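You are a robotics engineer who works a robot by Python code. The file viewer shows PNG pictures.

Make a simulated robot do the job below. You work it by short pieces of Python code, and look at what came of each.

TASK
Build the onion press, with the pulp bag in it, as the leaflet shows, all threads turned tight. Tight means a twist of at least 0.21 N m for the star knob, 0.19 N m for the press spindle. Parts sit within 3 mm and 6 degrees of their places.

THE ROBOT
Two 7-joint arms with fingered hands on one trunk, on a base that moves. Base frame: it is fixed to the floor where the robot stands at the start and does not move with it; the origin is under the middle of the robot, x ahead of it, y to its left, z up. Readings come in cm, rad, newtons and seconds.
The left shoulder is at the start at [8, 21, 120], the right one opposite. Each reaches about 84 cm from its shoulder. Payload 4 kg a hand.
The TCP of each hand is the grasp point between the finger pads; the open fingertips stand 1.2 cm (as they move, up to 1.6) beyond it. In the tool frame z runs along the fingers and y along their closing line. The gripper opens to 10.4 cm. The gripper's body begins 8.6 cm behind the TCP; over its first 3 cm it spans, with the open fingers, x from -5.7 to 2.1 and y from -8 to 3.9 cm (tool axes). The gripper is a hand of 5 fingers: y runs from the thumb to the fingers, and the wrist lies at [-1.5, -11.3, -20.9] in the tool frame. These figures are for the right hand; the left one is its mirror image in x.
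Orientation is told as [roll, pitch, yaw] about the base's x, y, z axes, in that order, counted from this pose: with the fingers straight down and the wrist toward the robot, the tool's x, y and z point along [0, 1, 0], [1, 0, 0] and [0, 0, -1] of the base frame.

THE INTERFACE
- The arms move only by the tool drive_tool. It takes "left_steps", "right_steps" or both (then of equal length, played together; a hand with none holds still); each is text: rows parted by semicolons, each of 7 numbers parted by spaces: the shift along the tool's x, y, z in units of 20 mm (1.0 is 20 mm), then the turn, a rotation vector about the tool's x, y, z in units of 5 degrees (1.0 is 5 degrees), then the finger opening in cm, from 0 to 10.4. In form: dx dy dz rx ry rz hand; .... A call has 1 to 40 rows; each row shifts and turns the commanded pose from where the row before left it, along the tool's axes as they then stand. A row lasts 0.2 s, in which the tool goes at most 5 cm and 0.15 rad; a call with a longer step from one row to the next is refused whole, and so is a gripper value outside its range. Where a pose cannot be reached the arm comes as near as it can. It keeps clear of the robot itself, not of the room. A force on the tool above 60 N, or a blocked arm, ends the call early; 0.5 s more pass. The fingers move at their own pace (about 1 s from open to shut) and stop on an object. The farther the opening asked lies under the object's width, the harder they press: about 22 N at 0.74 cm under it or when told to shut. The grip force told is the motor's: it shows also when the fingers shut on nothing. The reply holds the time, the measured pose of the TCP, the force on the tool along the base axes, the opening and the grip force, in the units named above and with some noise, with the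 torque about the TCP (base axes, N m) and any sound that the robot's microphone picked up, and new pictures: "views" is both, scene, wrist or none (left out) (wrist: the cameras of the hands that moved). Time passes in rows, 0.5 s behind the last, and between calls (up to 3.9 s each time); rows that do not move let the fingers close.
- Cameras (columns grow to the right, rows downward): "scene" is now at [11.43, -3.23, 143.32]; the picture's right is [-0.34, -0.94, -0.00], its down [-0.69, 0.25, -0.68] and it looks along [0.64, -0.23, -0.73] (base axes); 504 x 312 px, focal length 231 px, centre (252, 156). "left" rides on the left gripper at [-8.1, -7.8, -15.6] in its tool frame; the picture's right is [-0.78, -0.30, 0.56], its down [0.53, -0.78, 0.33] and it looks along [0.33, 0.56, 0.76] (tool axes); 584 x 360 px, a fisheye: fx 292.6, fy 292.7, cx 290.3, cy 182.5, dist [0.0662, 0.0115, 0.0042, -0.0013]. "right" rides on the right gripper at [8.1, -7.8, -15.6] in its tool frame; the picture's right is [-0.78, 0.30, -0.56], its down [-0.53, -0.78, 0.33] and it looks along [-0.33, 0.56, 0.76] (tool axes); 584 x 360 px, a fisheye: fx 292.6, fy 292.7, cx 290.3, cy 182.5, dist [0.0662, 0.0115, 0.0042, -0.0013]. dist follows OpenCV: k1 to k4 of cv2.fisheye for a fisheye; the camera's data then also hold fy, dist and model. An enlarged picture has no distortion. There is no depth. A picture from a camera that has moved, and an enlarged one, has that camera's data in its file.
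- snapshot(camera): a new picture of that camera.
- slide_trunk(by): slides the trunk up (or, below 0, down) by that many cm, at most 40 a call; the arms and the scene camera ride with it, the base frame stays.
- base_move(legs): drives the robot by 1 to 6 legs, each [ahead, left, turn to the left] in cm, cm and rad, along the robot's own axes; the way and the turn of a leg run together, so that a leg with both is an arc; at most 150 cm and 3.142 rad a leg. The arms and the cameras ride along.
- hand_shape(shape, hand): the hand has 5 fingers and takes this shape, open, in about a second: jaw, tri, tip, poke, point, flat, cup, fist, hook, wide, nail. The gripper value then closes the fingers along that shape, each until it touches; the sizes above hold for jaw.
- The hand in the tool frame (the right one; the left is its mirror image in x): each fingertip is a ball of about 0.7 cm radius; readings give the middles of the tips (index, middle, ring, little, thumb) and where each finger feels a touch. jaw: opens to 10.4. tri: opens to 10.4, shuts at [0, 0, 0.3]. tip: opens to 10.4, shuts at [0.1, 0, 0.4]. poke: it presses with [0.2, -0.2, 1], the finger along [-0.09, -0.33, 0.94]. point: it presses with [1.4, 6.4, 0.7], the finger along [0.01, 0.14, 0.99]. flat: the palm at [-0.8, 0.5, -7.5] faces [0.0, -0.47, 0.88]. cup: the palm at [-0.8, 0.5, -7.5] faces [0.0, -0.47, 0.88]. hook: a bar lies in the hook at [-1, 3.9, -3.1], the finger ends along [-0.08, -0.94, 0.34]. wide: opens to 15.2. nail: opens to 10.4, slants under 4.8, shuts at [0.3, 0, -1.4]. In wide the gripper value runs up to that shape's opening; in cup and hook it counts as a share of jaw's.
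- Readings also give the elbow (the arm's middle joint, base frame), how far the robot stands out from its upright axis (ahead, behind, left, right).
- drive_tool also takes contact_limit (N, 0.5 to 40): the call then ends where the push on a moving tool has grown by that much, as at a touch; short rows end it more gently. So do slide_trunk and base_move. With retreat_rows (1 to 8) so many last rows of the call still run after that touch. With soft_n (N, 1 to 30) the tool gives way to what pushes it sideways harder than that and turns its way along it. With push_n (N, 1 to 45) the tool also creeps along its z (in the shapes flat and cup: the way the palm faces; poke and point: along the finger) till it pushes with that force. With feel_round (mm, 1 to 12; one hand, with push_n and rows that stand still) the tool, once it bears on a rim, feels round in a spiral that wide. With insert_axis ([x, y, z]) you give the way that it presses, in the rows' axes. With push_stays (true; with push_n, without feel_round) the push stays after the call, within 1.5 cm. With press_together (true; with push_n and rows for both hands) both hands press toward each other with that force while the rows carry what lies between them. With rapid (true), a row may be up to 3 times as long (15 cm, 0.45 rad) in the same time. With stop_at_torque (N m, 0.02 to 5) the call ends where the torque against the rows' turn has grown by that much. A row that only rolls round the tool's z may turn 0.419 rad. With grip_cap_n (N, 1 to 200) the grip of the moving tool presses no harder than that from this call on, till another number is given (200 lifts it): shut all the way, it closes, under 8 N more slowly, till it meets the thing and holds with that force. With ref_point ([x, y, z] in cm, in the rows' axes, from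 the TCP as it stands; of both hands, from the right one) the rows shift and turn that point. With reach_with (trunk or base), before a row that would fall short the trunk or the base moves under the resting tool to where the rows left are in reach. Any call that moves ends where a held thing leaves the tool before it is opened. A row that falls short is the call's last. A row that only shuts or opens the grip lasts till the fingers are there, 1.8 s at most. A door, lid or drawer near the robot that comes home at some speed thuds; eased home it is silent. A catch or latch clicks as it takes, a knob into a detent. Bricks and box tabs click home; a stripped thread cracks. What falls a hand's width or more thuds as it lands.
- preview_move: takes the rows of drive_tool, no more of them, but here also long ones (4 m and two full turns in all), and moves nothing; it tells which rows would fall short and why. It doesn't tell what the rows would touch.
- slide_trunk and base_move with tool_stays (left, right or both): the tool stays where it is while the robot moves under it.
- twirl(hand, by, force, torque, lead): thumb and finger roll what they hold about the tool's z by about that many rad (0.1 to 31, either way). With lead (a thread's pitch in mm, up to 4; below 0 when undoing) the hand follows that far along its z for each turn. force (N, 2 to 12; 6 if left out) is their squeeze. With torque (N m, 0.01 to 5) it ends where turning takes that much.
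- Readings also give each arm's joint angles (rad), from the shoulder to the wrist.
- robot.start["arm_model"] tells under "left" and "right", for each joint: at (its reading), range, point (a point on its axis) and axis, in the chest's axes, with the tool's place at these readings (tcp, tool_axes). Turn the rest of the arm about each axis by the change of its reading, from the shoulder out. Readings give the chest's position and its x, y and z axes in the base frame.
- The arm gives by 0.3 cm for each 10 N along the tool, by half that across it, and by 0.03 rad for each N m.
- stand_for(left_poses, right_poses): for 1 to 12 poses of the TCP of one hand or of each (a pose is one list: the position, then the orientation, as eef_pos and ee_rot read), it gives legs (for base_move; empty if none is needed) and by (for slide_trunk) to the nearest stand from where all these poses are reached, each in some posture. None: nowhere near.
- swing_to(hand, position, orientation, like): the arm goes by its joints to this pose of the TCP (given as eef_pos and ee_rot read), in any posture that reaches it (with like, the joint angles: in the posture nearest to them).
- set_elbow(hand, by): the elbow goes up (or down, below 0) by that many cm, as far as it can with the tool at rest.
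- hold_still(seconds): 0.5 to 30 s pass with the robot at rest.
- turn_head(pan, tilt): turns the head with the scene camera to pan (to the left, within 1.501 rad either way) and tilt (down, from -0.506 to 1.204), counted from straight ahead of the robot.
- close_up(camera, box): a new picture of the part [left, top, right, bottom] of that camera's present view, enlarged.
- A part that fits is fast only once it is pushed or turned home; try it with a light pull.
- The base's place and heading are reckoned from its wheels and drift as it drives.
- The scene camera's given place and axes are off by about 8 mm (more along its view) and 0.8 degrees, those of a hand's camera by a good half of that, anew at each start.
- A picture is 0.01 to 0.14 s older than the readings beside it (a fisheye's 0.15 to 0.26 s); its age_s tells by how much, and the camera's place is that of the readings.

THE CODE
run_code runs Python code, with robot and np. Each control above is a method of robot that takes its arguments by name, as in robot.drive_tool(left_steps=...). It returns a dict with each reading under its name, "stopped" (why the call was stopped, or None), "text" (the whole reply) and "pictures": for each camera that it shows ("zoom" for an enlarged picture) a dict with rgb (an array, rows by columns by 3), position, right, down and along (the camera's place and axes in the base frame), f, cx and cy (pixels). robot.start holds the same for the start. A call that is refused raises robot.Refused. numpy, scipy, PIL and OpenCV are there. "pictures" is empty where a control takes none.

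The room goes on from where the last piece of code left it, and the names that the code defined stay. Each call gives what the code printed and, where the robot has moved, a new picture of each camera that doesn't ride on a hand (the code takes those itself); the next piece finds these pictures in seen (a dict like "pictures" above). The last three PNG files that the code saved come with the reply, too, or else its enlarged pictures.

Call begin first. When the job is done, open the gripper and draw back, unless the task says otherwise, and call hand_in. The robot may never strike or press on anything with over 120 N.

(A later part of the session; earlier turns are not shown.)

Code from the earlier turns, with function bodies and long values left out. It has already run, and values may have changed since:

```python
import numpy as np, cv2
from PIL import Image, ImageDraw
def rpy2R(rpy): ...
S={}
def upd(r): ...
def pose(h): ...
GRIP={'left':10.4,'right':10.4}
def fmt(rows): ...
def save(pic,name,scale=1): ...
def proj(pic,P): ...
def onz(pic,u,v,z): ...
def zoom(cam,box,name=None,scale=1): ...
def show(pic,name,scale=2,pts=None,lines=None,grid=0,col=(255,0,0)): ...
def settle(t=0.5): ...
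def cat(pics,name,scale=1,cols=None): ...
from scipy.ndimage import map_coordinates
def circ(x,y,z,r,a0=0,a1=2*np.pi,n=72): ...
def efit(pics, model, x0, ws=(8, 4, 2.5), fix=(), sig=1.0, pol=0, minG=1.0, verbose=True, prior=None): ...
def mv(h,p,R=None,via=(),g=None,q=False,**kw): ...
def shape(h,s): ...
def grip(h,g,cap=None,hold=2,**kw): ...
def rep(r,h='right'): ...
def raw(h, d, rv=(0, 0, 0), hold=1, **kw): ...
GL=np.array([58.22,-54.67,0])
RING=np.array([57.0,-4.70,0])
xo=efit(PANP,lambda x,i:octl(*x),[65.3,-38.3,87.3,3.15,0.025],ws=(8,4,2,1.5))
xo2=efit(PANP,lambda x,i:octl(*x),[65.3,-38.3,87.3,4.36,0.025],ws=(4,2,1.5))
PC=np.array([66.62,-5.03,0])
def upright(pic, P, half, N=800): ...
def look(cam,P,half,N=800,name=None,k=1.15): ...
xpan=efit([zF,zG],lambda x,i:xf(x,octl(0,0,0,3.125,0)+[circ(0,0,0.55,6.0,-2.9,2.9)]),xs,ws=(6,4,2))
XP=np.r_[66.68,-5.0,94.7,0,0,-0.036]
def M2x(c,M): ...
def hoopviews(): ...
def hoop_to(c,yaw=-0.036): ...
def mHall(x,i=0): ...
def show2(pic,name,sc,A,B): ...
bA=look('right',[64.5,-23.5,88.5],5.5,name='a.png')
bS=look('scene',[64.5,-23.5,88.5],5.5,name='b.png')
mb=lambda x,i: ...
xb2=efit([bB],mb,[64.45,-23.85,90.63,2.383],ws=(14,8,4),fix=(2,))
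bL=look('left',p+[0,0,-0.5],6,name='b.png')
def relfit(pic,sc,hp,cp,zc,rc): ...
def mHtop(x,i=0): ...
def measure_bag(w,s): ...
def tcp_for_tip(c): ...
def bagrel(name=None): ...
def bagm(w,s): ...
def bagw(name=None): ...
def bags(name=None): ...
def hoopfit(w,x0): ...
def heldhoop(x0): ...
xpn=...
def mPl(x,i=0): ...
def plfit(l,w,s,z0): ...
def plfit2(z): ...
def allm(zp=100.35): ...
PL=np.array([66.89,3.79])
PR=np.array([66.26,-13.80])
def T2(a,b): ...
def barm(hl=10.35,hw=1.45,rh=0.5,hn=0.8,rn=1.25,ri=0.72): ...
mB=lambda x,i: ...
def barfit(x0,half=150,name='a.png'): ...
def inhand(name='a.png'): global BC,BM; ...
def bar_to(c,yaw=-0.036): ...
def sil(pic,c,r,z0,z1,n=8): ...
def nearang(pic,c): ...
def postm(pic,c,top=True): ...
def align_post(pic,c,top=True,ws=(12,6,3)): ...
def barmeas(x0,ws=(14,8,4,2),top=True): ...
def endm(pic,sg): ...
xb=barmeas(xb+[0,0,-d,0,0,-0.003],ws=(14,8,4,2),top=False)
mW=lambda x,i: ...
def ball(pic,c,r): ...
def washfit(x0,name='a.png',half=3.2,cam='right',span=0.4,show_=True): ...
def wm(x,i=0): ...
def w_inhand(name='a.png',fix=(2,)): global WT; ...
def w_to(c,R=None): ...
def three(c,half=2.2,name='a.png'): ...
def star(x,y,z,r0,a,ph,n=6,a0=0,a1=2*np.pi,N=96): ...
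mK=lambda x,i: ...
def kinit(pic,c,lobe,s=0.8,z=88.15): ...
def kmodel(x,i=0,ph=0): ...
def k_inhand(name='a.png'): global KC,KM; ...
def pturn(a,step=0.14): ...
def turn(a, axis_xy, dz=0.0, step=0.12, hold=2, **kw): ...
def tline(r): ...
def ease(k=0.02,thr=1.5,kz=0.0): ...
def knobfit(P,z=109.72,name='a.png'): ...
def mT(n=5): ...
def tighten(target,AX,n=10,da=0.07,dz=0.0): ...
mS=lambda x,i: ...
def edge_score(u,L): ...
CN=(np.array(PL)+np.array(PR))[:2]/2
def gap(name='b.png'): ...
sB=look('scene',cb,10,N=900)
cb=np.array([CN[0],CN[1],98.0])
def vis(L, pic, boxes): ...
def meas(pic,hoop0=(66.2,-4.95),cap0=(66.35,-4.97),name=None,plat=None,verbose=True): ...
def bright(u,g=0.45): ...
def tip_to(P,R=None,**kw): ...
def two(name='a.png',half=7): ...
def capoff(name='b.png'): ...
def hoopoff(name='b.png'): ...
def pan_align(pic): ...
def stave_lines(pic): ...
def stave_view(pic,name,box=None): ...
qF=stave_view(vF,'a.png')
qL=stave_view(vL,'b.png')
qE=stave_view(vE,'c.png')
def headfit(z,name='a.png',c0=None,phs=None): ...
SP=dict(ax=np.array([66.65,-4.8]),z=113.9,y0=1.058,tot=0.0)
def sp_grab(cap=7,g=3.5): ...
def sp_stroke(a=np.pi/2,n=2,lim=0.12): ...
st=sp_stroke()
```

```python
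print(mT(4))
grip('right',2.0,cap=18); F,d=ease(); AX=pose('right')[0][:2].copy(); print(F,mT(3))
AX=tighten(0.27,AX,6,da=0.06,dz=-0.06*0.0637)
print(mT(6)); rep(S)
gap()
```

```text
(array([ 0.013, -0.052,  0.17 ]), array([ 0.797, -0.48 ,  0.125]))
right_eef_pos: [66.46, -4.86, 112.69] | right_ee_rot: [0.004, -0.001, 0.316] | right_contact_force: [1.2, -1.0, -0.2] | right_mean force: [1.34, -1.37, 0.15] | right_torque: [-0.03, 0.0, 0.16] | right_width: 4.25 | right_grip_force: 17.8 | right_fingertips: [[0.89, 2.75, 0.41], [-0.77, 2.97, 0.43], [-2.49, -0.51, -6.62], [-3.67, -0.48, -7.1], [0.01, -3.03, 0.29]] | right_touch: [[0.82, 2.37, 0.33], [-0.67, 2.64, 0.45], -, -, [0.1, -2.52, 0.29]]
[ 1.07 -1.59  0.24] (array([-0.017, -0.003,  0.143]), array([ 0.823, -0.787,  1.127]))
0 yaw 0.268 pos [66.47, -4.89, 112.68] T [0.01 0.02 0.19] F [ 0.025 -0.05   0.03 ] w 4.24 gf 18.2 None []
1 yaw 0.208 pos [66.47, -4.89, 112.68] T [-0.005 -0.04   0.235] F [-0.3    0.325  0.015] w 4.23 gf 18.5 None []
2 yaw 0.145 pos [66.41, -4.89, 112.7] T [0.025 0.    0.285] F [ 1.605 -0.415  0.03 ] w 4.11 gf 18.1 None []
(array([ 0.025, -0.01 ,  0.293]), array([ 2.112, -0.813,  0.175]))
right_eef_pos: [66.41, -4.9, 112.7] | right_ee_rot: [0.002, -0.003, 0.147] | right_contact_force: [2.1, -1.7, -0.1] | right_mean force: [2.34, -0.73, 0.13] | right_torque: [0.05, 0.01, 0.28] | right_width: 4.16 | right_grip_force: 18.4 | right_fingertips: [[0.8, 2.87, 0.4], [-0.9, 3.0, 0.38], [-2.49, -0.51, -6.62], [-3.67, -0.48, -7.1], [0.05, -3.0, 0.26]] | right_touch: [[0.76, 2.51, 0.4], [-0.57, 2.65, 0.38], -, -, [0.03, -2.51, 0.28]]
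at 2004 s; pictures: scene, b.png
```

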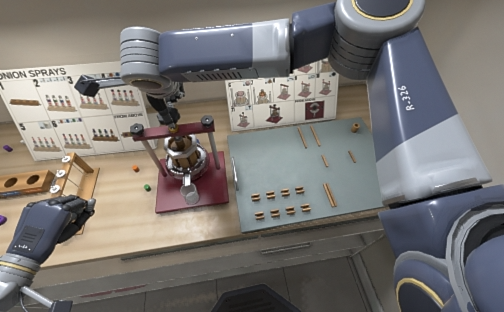

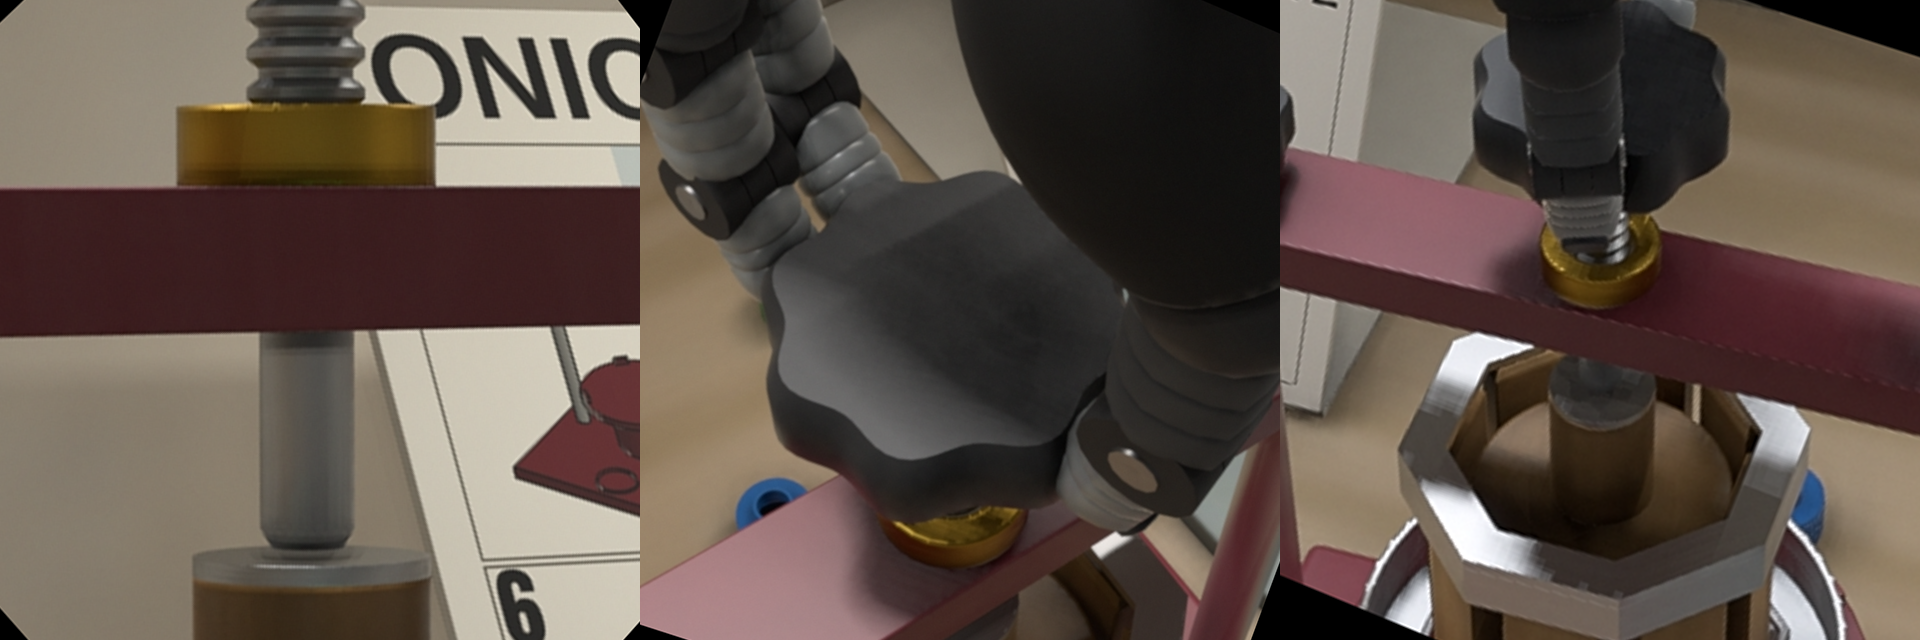

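```python
F,d=ease(0.02); r=turn(-0.04,pose('right')[0][:2],step=0.02); print(mT(2))
grip('right',3.8,cap=5); grip('right',7.2,cap=200)
mv('right',[66.55,-4.85,118.5],S['right_ee_rot'][2],step=1.0,contact_limit=4)
mv('right',[57,-5,118.5],0.7,step=2.0); grip('right',9.5)
mv('right',[56.5,-5,113],0.8,step=2.0); settle()
vF=look('right',cb,9,N=950); vE=look('left',cb,9,N=950)
ims=[meas(p_,hoop0=(66.45,-4.95),cap0=(66.65,-5)) for p_ in (vF,vE)]
Image.fromarray(np.hstack(ims)).save('a.png')
e1=look('left',[PL[0],PL[1],108.3],2.4,N=640); e2=look('left',[CN[0],CN[1],104.2],2.0,N=640); e3=look('left',[PR[0],PR[1],108.3],2.4,N=640); cat([e1,e2,e3],'b.png')
```

```text
(array([0.005, 0.015, 0.1  ]), array([ 0.575, -1.63 ,  1.66 ]))
right_eef_pos: [66.68, -4.96, 112.84] | right_ee_rot: [-0.001, 0.003, 0.177] | right_contact_force: [1.2, -0.9, 1.0] | right_mean force: [0.6, -1.35, 1.02] | right_torque: [0.02, 0.01, 0.03] | right_width: 4.43 | right_grip_force: 5.3 | right_fingertips: [[0.8, 2.87, 0.4], [-0.91, 3.12, 0.44], [-2.49, -0.51, -6.62], [-3.67, -0.48, -7.1], [0.15, -3.09, 0.4]] | right_touch: [[0.76, 2.44, 0.37], [-0.73, 2.61, 0.39], -, -, [0.06, -2.56, 0.33]]
right_eef_pos: [66.63, -4.8, 112.68] | right_ee_rot: [-0.001, 0.003, 0.177] | right_contact_force: [0.3, 1.2, 0.1] | right_mean force: [0.36, -0.29, 0.51] | right_torque: [0.01, -0.08, 0.03] | right_width: 7.43 | right_grip_force: 0.1 | right_fingertips: [[0.79, 4.29, 0.41], [-0.89, 4.24, 0.42], [-2.46, -0.71, -5.56], [-3.49, -0.94, -6.18], [-0.04, -4.46, 0.23]]
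right at [66.56, -4.86, 118.49] [0.0, 0.006, 0.177] err [ 0.01 -0.01 -0.01] elbow [47.91, -37.27, 140.34] q [-0.012, 1.927, -1.7, 1.262, 1.365, -1.274, 1.166] w 7.44 gf 0.1
right at [57.02, -5.11, 118.52] [-0.003, 0.002, 0.702] err [ 0.02 -0.11  0.02] elbow [47.43, -43.33, 138.92] q [0.202, 1.878, -1.499, 1.637, 1.414, -1.161, 0.84] w 7.44 gf 0.2
right_eef_pos: [57.02, -5.11, 118.53] | right_ee_rot: [-0.004, 0.003, 0.699] | right_contact_force: [0.4, -0.1, -0.9] | right_mean force: [-0.16, -0.13, -0.15] | right_torque: [-0.05, 0.01, 0.0] | right_width: 9.57 | right_grip_force: 0.0 | right_fingertips: [[0.84, 5.43, 0.37], [-1.0, 5.45, 0.41], [-2.5, -0.65, -5.54], [-3.65, -0.83, -6.16], [0.06, -5.42, 0.31]]
right at [56.49, -4.91, 112.96] [0.003, 0.001, 0.802] err [-0.01  0.09 -0.04] elbow [48.09, -44.1, 135.29] q [0.22, 1.756, -1.585, 1.686, 1.312, -1.042, 0.789] w 9.57 gf 0.1
plat [66.582 -5.072] hoop [ 0.016 -0.092] yaw -0.052 cap [-0.136 -0.014] | right [ 0.023 -1.   ] hoop.r 0.09 cap.r 0.01
plat [66.413 -4.909] hoop [-0.073  0.094] yaw -0.052 cap [0.098 0.003] | right [-0.477 -0.879] hoop.r -0.05 cap.r -0.05
at 2018 s; pictures: scene, a.png, b.png
```

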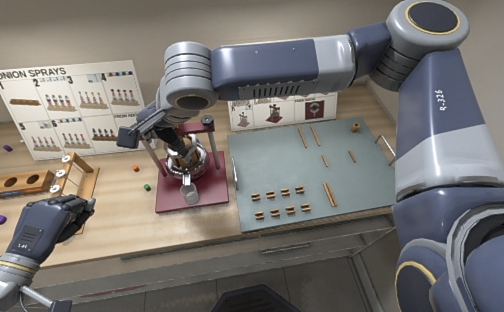

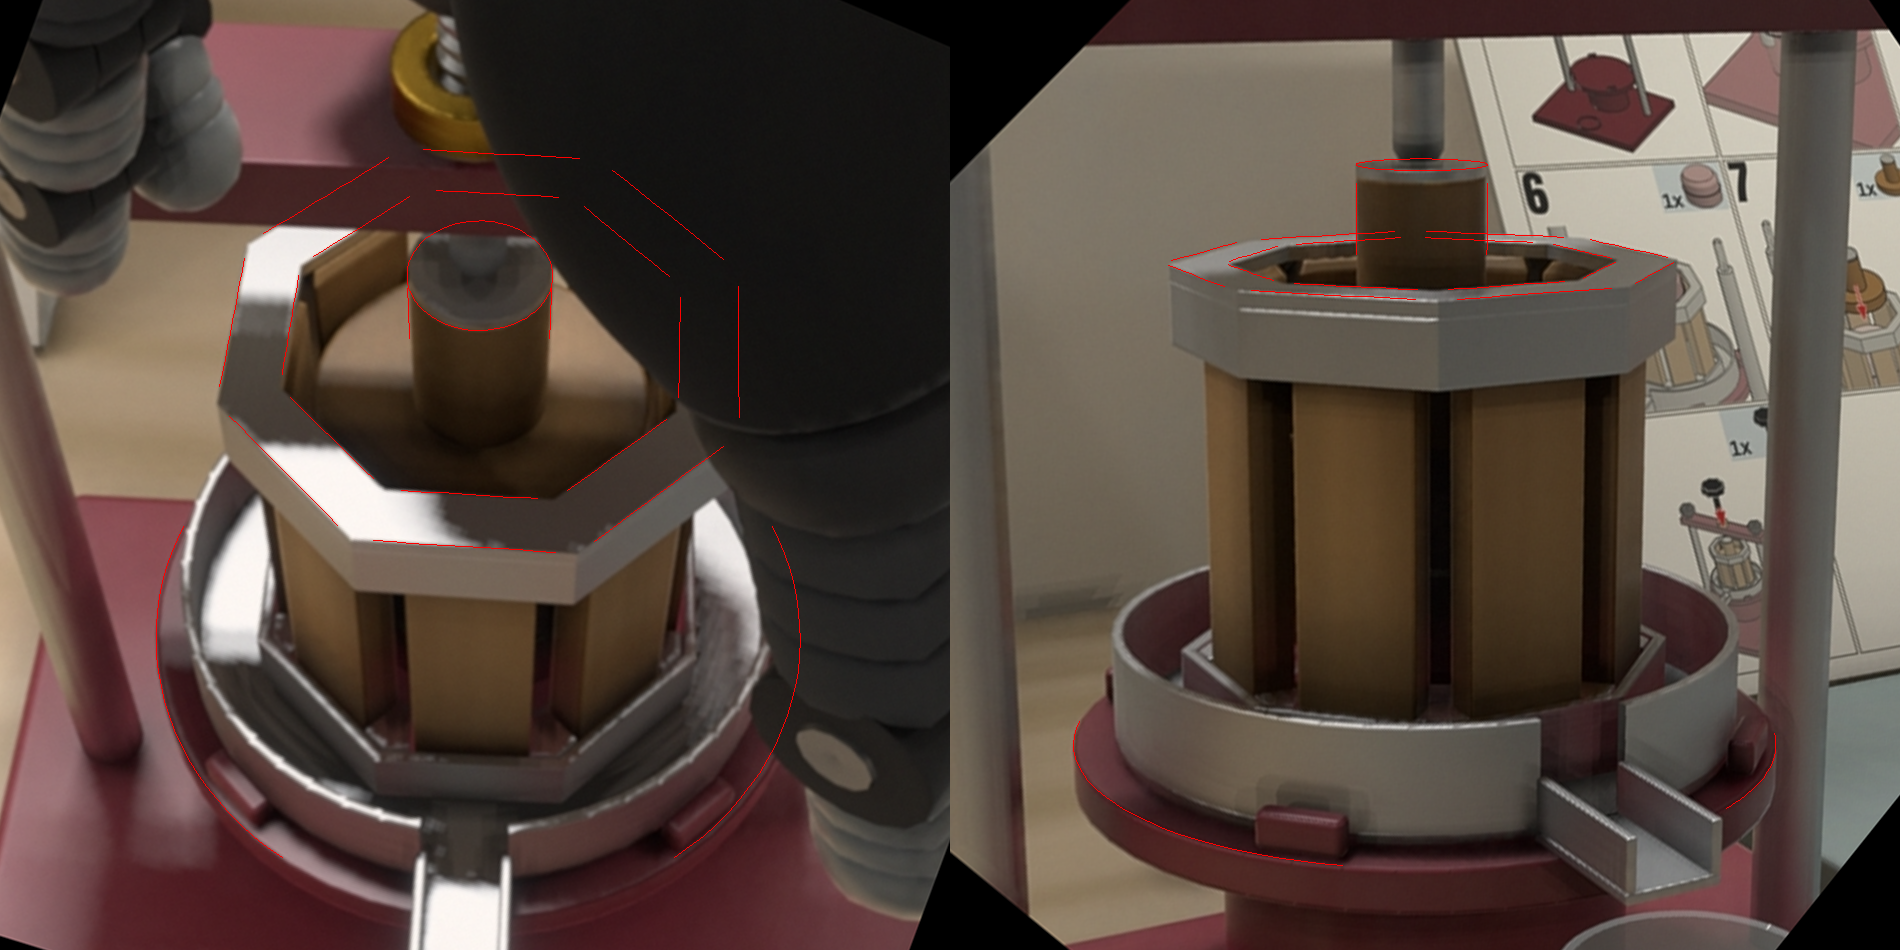

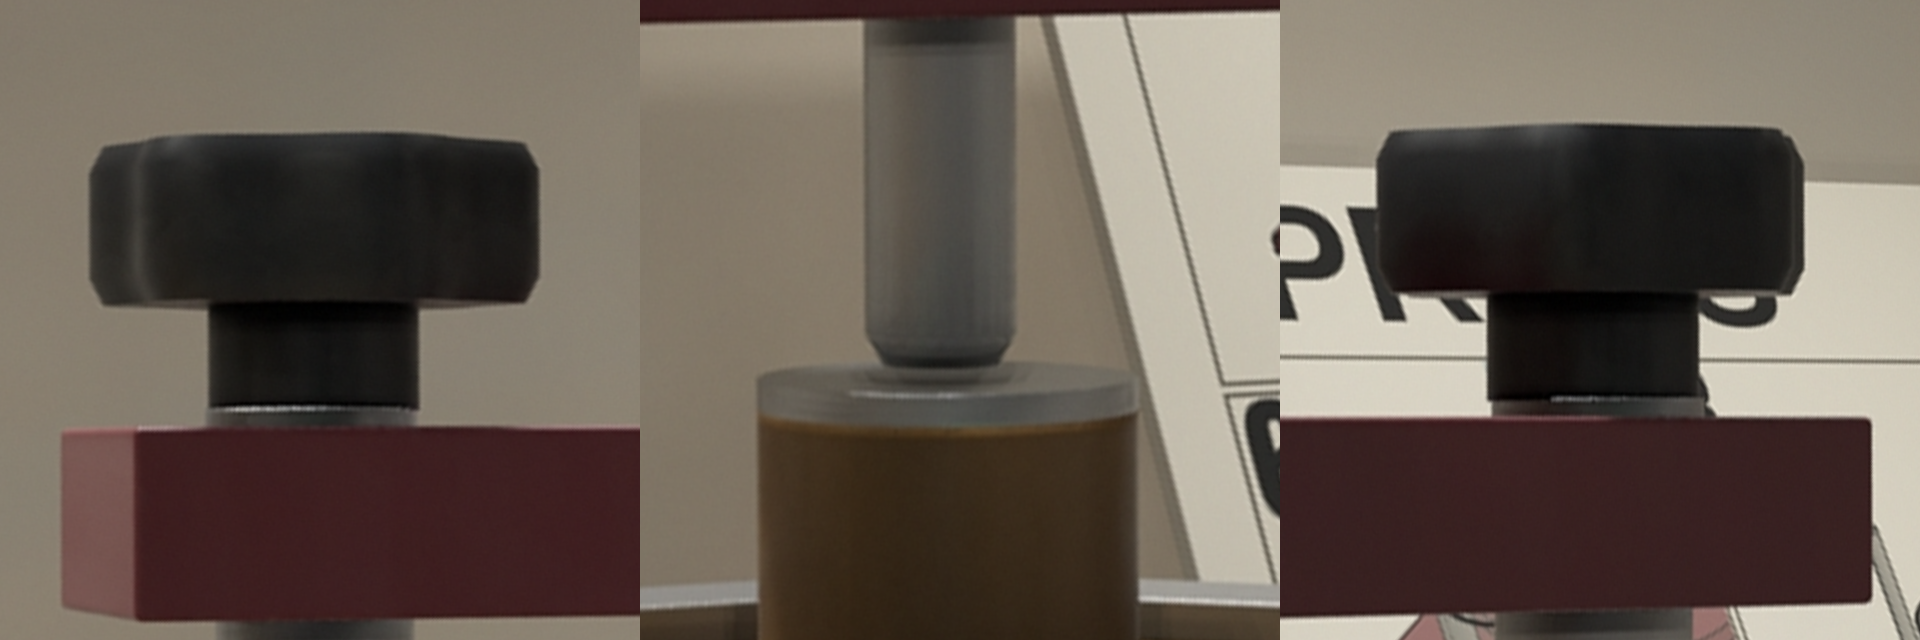

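```python
print('RING',RING,'GL',GL)
G0=np.array([RING[0],RING[1],88.5])
mv('right',[52,-10,104],0.5,via=[([52,-8,112],0.6)],step=2.0); settle()
g1_=look('right',G0,5.0,N=900); g2_=look('left',G0,5.0,N=900)
cat([g1_,g2_],'a.png')
b1=look('right',[CN[0]-2.7,CN[1],96.5],4.2,N=900); b2=look('left',[CN[0]-2.7,CN[1]+1.1,97.0],4.0,N=900)
cat([bright(b1),bright(b2)],'b.png'); print(b1['position'])
```

```text
RING [57.  -4.7  0. ] GL [ 58.22 -54.67   0.  ]
right at [52.04, -9.98, 104.0] [0.003, 0.002, 0.498] err [0.04 0.02 0.  ] elbow [48.09, -45.5, 132.88] q [0.262, 1.634, -1.817, 1.96, 0.873, -1.143, 1.426] w 9.57 gf 0.1
[ 40.932  -7.024 119.461]
at 2021 s; pictures: scene, a.png, b.png
```

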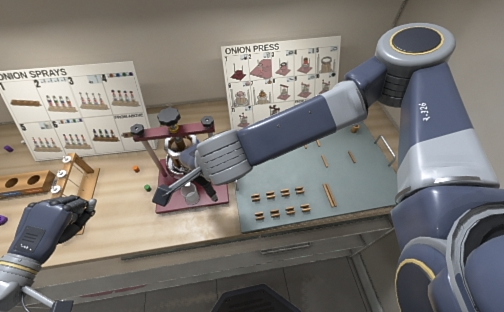

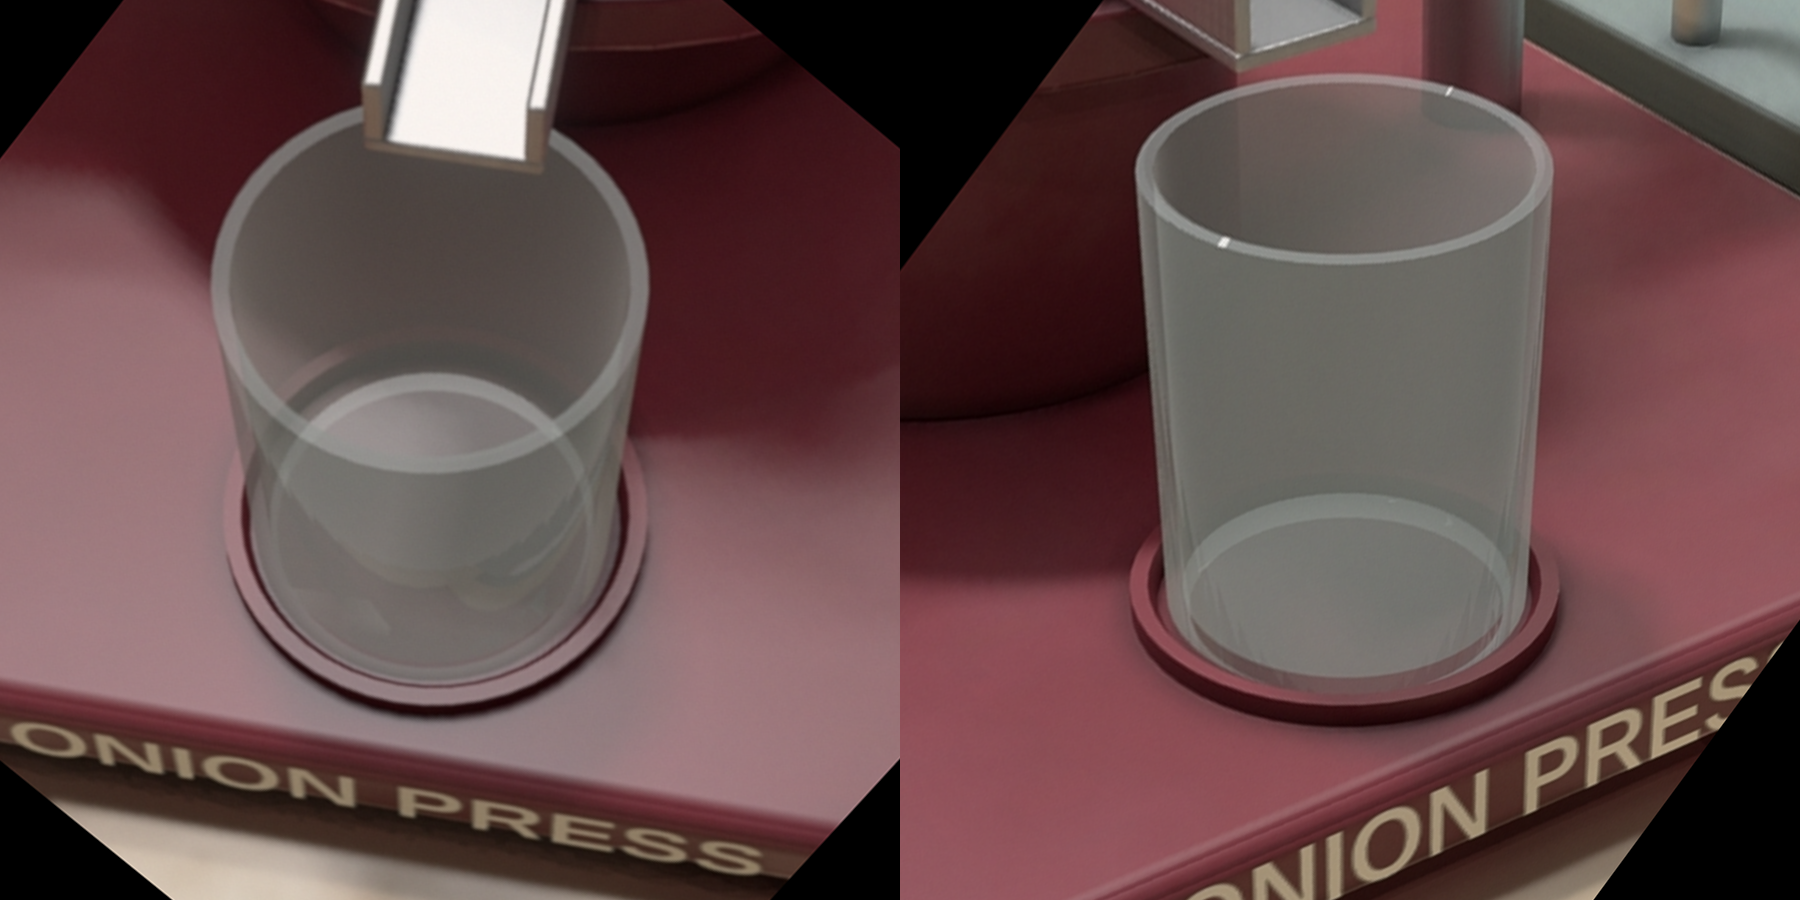

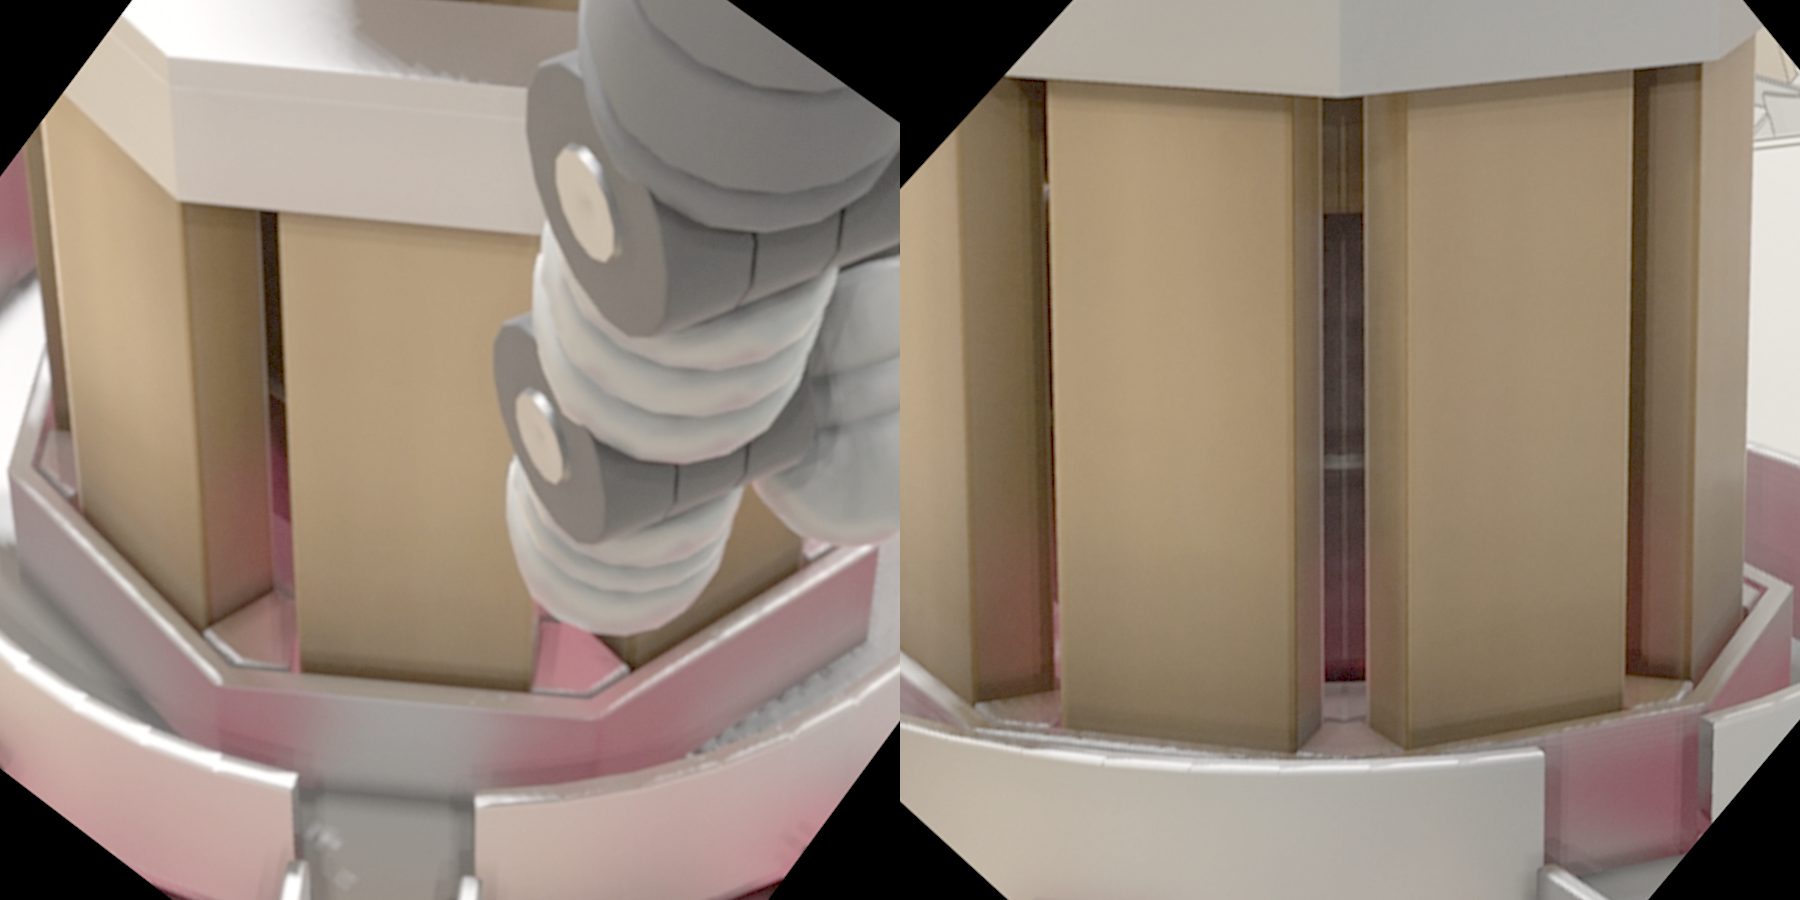

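```python
for nm,pic,uv in (('gap112',qL,(440,634)),('gap157',qE,((715+250)/2,(890+250)/2))):
    P=onz(pic,*uv,96.98); print(nm,'seam r %.2f'%np.linalg.norm(P[:2]-[66.68,-5]),'az %.0f'%np.degrees(np.arctan2(P[1]+5,P[0]-66.68)))
mv('right',[47,-30,113],0.2,via=[([49,-14,110],0.4)],step=2.5)
r=upd(robot.base_move(legs=[[-11,0,0]])); print(r['stopped'],r['robot x, y, heading'],r['left_eef_pos'],r['right_eef_pos'])
shape('right','jaw'); shape('left','jaw'); settle(1.0)
print(S['text'])
z=zoom('scene',[130,70,270,200],'a.png',2)
```

```text
gap112 seam r 2.89 az 108
gap157 seam r 2.66 az 157
right at [47.19, -30.01, 113.05] [0.004, 0.001, 0.197] err [ 0.19 -0.01  0.05] elbow [30.99, -63.25, 134.31] q [1.11, 1.724, -1.375, 2.433, 1.222, -1.323, 1.218] w 9.57 gf 0.1
None [0.62, -14.78, -0.005] [39.49, 14.75, 105.08] [35.68, -30.07, 113.02]
time_s: 2029.8
left_eef_pos: [39.63, 14.71, 104.92]
left_ee_rot: [0.298, -0.798, -0.603]
left_contact_force: [-0.3, -0.9, 0.0]
left_mean force: [0.05, -0.18, 0.44]
left_torque: [0.0, -0.01, -0.02]
left_width: 10.33
left_grip_force: 0.0
left_shape: jaw
left_fingertips: [[-0.59, 5.86, 0.32], [1.12, 5.89, 0.44], [2.61, 6.04, 0.03], [4.25, 5.69, -1.95], [0.03, -6.01, 0.18]]
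left_joint angles: [1.466, -0.229, -0.332, 2.058, 1.384, -1.553, -1.506]
left_elbow: [7.05, -2.37, 101.42]
right_eef_pos: [35.72, -30.08, 112.99]
right_ee_rot: [-0.003, 0.0, 0.193]
right_contact_force: [-0.6, 0.2, -1.1]
right_mean force: [0.0, 0.22, -0.08]
right_torque: [0.02, 0.02, 0.01]
right_width: 9.81
right_grip_force: 0.0
right_shape: jaw
right_fingertips: [[0.61, 5.76, 0.42], [-0.98, 5.95, 0.34], [-2.63, 5.82, 0.03], [-4.32, 5.7, -1.85], [-0.01, -6.02, 0.12]]
right_joint angles: [1.105, 1.73, -1.375, 2.436, 1.22, -1.33, 1.225]
right_elbow: [20.01, -63.33, 134.52]
trunk travel left (down, up): [-67.5, 16.5]
robot x, y, heading: [0.64, -14.79, -0.005]
stands out: [44.6, 27.0, 43.9, 54.3]
chest position: [0.56, -14.86, 130.01]
chest axes: [[1.0, -0.0032, -0.0015], [0.0032, 1.0, 0.0005], [0.0015, -0.0005, 1.0]]
head pan, tilt: [-0.201, 0.951]
at 2031 s; pictures: scene, a.png
```

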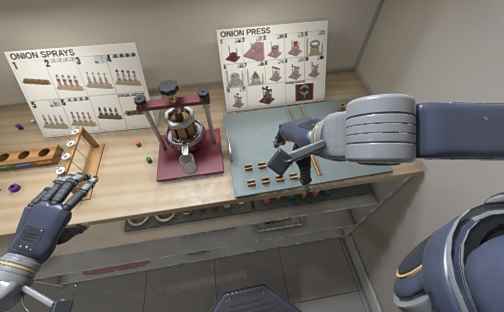

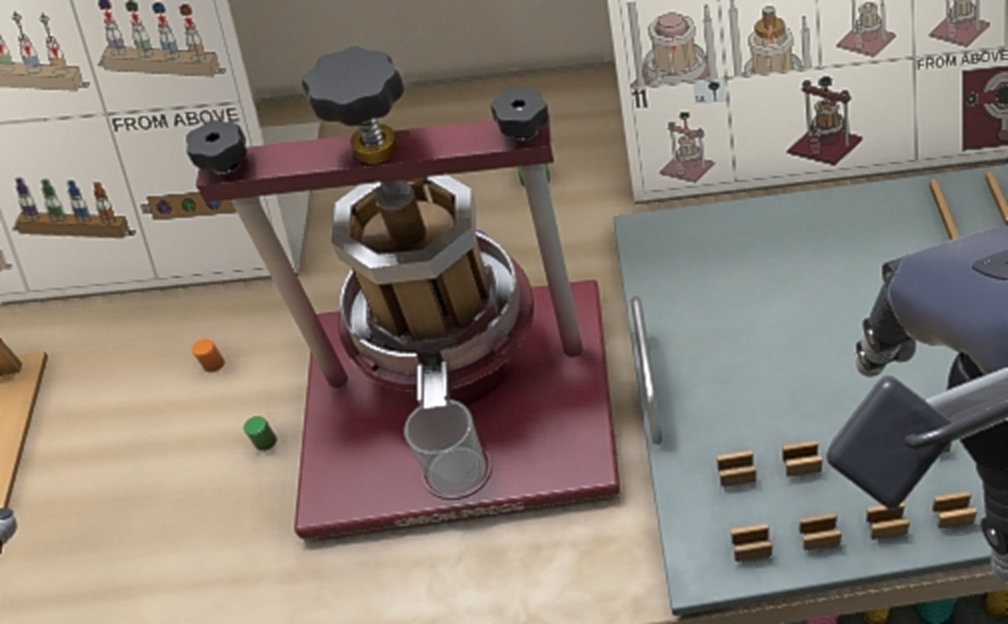

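```python
print('xb',xb,'xb2',xb2)
top=efit([bA,bS],lambda x,i:[circ(x[0],x[1],x[2],x[3])],np.r_[onz(bA,425,350,90.7)[:2],90.7,2.4],ws=(30,15,6,3))
for pic in (bA,bS):
    t=efit([pic],lambda x,i:[circ(x[0],x[1],top[2],x[2])],[top[0],top[1],2.4],ws=(15,6,3),verbose=False); print('top',t)
# seam centre line: brightest ridge
def ridge(pic,c,z,r,a0,a1,w=14):
    L=circ(c[0],c[1],z,r,a0,a1,40); uv=proj(pic,L); t=np.gradient(uv,axis=0); n=np.c_[-t[:,1],t[:,0]]; n/=np.linalg.norm(n,axis=1,keepdims=True)
    g=cv2.GaussianBlur(pic['rgb'][...,1].astype(np.float32),(0,0),1.5); s=np.arange(-w,w+.1,.5)
    q=uv[:,None]+s[None,:,None]*n[:,None]-.5; v=map_coordinates(g,[q[...,1],q[...,0]],order=1)
    return uv+s[v.argmax(1)][:,None]*n
ims=[]
for pic in (bA,bS):
    t=efit([pic],lambda x,i:[circ(x[0],x[1],top[2],2.4)],top[:2],ws=(15,6,3),verbose=False); a=nearang(pic,t)
    uv=ridge(pic,t,top[2]-2.27,2.87,a-1.1,a+1.1)
    for dz in (2.2,2.275,2.35):
        rr=np.array([np.linalg.norm(onz(pic,u_,v_,top[2]-dz)[:2]-t) for u_,v_ in uv]); print('dz',dz,'r ends %.2f mid %.2f'%(np.median(np.r_[rr[:6],rr[-6:]]),np.median(rr[15:26])))
    ims.append(np.array(show(pic,None,1,lines=[circ(t[0],t[1],top[2],2.4),circ(t[0],t[1],top[2]-2.275,2.87,a-1.3,a+1.3)])))
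ims.append(bL['rgb'])
Image.fromarray(np.hstack(ims)).resize((1920,640)).save('a.png')
```

```text
xb [ 66.476  -4.924 107.572   0.001   0.005  -0.05 ] xb2 [ 64.559 -23.728  90.63    2.396]
fit [ 64.429 -23.821  90.682   2.383] n 137 med px 0.48 inl 0.69
top [ 64.43  -23.818   2.383]
top [ 64.415 -23.873   2.393]
dz 2.2 r ends 2.92 mid 2.95
dz 2.275 r ends 2.92 mid 2.93
dz 2.35 r ends 2.91 mid 2.91
dz 2.2 r ends 2.91 mid 2.94
dz 2.275 r ends 2.89 mid 2.89
dz 2.35 r ends 2.86 mid 2.85
at 2031 s; pictures: a.png
```

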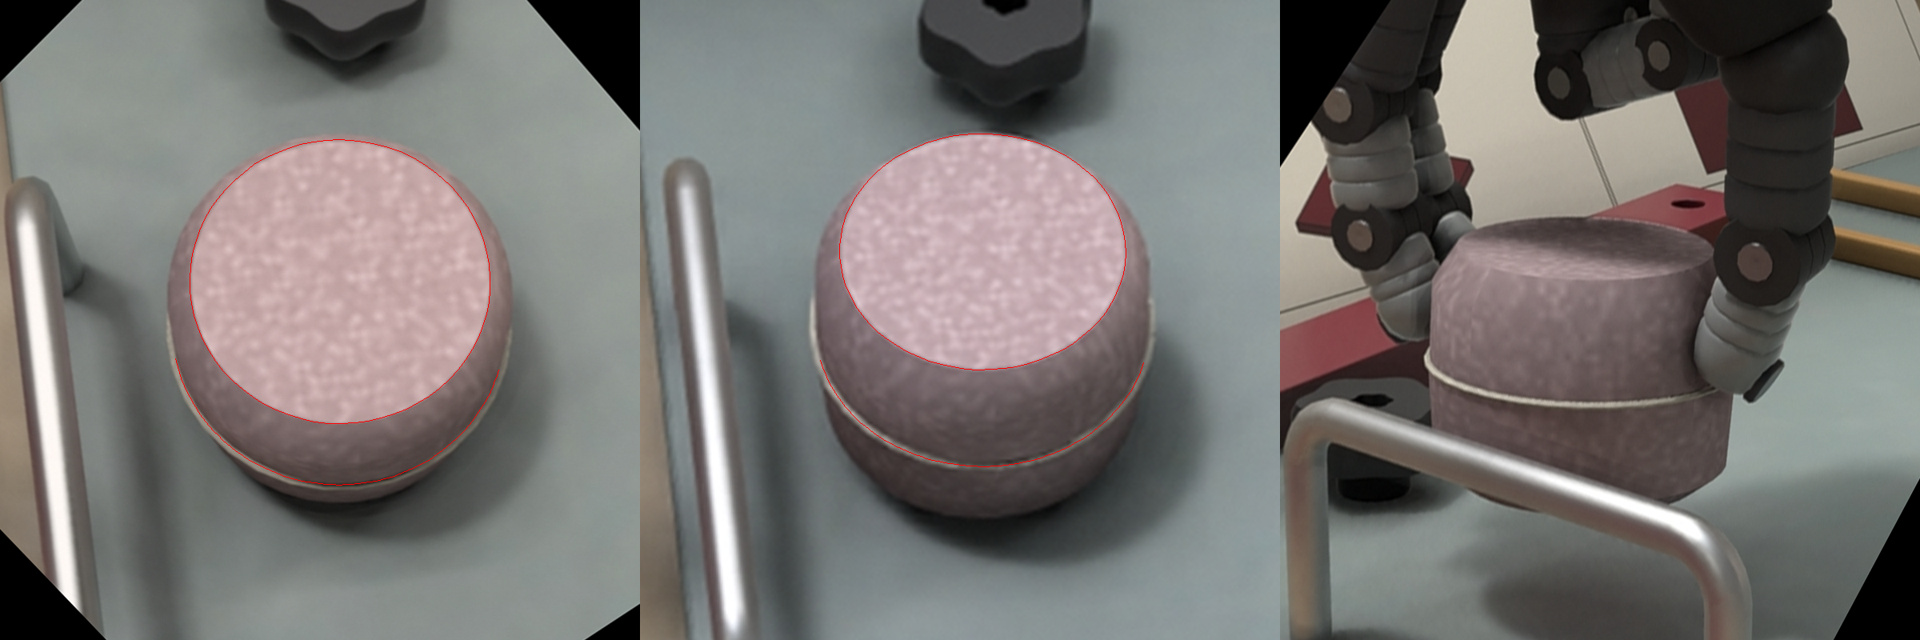

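```python
def seamcrop(q,az,half=1.3):
    a=np.radians(az)+XP[5]; P=np.array([66.68+2.9*np.cos(a),-5+2.9*np.sin(a),96.98])
    u=upright(q,P,half,480); g=u['rgb'].astype(float); g=np.clip((g-5)/70,0,1)**0.7*255; u['rgb']=g.astype(np.uint8)
    im=show(u,None,1,lines=[circ(66.68,-5,96.98,2.9,a+s*0.12,a+s*0.3,6) for s in (-1,1)],col=(0,255,0)); d=ImageDraw.Draw(im)
    for r_ in (2.7,3.1):
        for s in (-1,1): d.line([tuple(x) for x in proj(u,circ(66.68,-5,96.98,r_,a+s*0.12,a+s*0.3,6))],fill=(255,0,0))
    return np.array(im)
qF2,_=pan_align(vF); qS,_=pan_align(sB)
r1=[seamcrop(qF,157.5),seamcrop(qF,202.5),seamcrop(qF2,157.5),seamcrop(qF2,202.5)]
r2=[seamcrop(qL,112.5),seamcrop(qE,157.5),seamcrop(qS,202.5),np.zeros((480,480,3),np.uint8)]
Image.fromarray(np.vstack([np.hstack(r1),np.hstack(r2)])).save('a.png')
```

```text
align [0.101 0.199]
align [0.012 0.136]
at 2031 s; pictures: a.png
```

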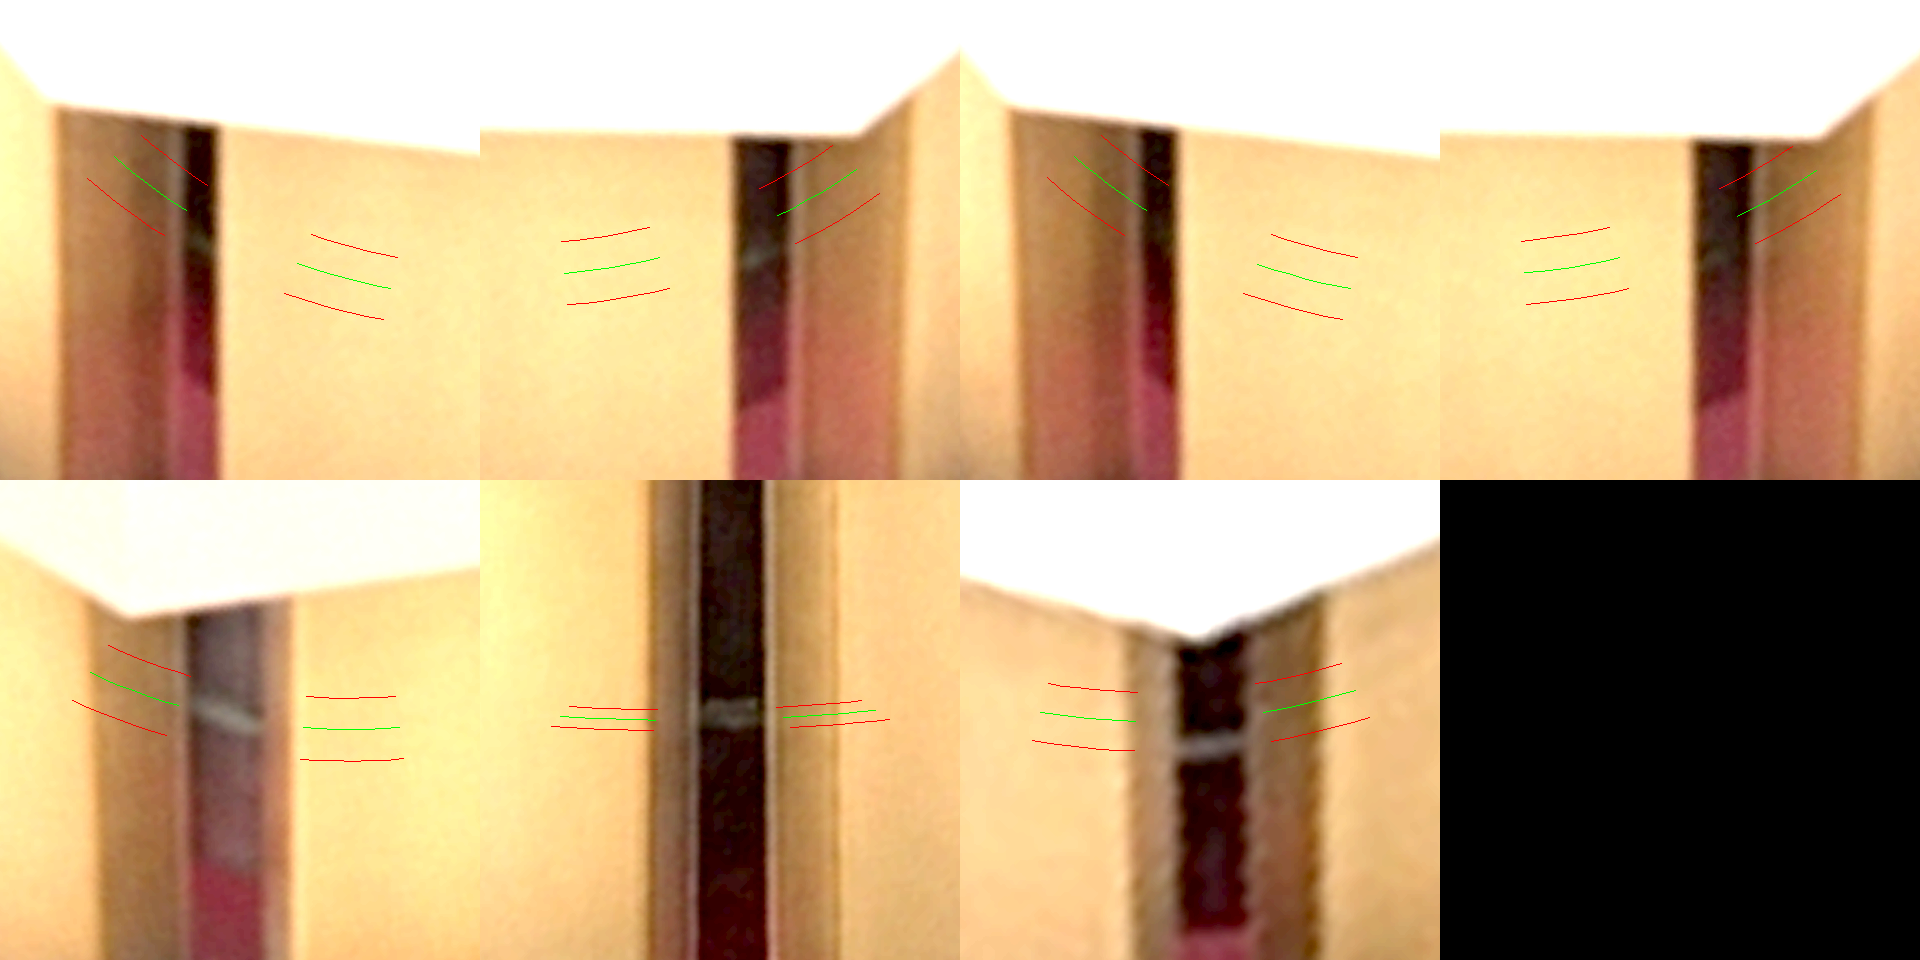

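```python
print('PC',PC,'xpan',xpan,'xo',xo,'xo2',xo2,'xpn',xpn)
shape('left','fist'); shape('right','tri'); grip('right',9.5)
r=upd(robot.base_move(legs=[[11,0,0]])); print(r['stopped'],r['robot x, y, heading'],r['left_eef_pos'],r['right_eef_pos'])
def gapP(az,r=3.5,z=95.8):
    a=np.radians(az)+XP[5]; return np.array([66.68+r*np.cos(a),-5+r*np.sin(a),z])
def campose(az,yaw,D=22.0,z=129.0):
    a=np.radians(az)+XP[5]; cam=np.array([66.68+D*np.cos(a),-5+D*np.sin(a),z]); return cam-rpy2R([0,0,yaw])@np.array([8.1,-7.8,-15.6])
for az,yw_ in ((247.5,1.45),(202.5,0.75),(157.5,0.1),(112.5,-0.6)): print(az,campose(az,yw_))
settle(); s_=look('scene',cb,9,N=950); _=meas(s_,hoop0=(66.45,-4.95),cap0=(66.65,-5),name='a.png')
```

```text
PC [66.62 -5.03  0.  ] xpan [66.678 -4.942 94.427  0.03   0.023 -0.053] xo [ 65.32  -38.129  87.525   3.141   0.023] xo2 [ 65.158 -38.181  87.536   4.264   0.029] xpn [66.628 -5.081  5.952]
right_eef_pos: [35.71, -30.08, 112.99] | right_ee_rot: [-0.003, 0.0, 0.193] | right_contact_force: [0.5, -0.4, 0.8] | right_mean force: [-0.17, 0.25, -0.14] | right_torque: [-0.02, 0.01, 0.01] | right_width: 9.56 | right_grip_force: 0.0 | right_fingertips: [[0.78, 4.72, 0.54], [-0.88, 5.26, 0.43], [-2.49, -0.68, -5.93], [-3.62, -0.7, -6.53], [-0.05, -4.32, 0.59]]
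None [11.37, -14.97, -0.001] [50.59, 14.57, 105.01] [46.75, -30.3, 113.01]
247.5 [ 66.516 -18.242 113.4  ]
202.5 [ 57.293 -13.292 113.4  ]
157.5 [ 55.241  -3.136 113.4  ]
112.5 [ 60.862   4.526 113.4  ]
plat [66.497 -5.243] hoop [ 0.08  -0.035] yaw -0.059 cap [-0.083 -0.008] | right [ 0.273 -0.962] hoop.r 0.06 cap.r -0.01
at 2039 s; pictures: scene, a.png
```

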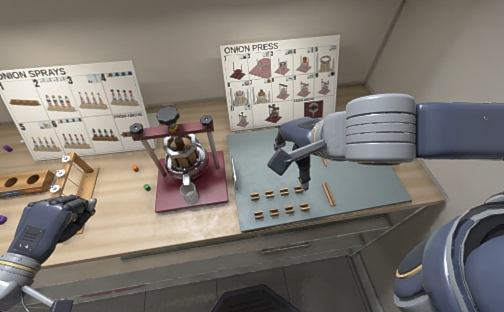

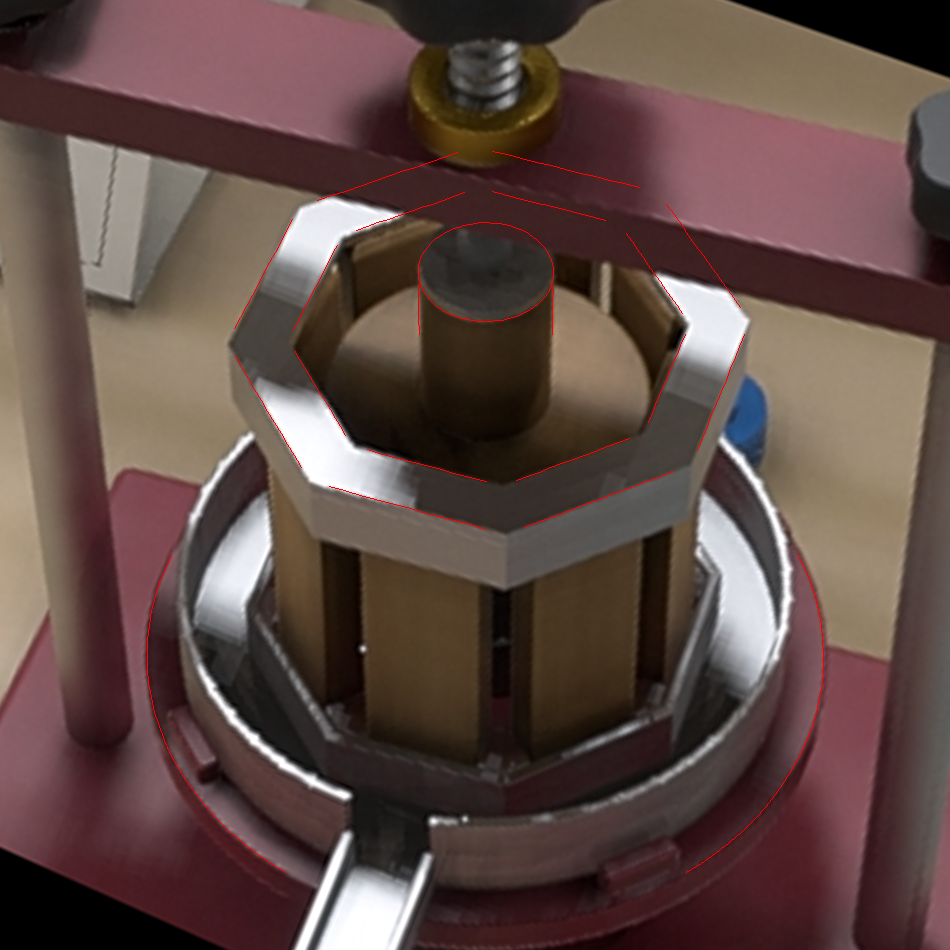

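```python
GV={}
first=True
for az,yw_ in ((247.5,1.45),(202.5,0.75),(157.5,0.1),(112.5,-0.6)):
    p=campose(az,yw_,D=24.5,z=130.5)
    mv('right',p,yw_,via=([([58,-26,115.5],1.0)] if first else []),step=2.0); first=False; settle()
    GV[az]=look('right',gapP(az),3.2,N=800)
GE=look('left',gapP(157.5),3.2,N=800)
def br2(u,k=110): 
    q=dict(u); q['rgb']=(np.clip((u['rgb'].astype(float)-3)/k,0,1)**0.6*255).astype(np.uint8); return q
cat([br2(GV[157.5],200),br2(GV[202.5],200)],'a.png'); cat([br2(GV[112.5],200),br2(GV[247.5],200)],'b.png'); save(br2(GE,200),'c.png')
```

```text
right at [65.46, -20.61, 114.92] [-0.002, 0.001, 1.45] err [-0.017 -0.094  0.02 ] elbow [44.59, -52.49, 128.82] q [0.511, 1.555, -1.321, 1.239, 1.901, -1.316, -0.745] w 9.58 gf 0.0
right at [54.85, -14.07, 114.92] [-0.005, 0.003, 0.75] err [-0.101  0.095  0.02 ] elbow [43.66, -52.7, 135.46] q [0.532, 1.759, -1.473, 1.906, 1.365, -1.094, 0.726] w 9.58 gf 0.1
right at [52.99, -2.15, 114.99] [0.002, -0.002, 0.1] err [ 0.023 -0.054  0.09 ] elbow [47.67, -33.98, 138.99] q [-0.136, 1.871, -1.642, 1.611, 1.22, -1.534, 1.662] w 9.58 gf 0.1
right at [60.02, 6.92, 114.99] [0.001, 0.001, -0.598] err [0.031 0.052 0.09 ] elbow [42.23, -17.04, 135.29] q [-0.752, 1.737, -1.77, 0.525, 1.196, -1.777, 1.78] w 9.58 gf 0.1
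at 2055 s; pictures: scene, a.png, b.png, c.png
```

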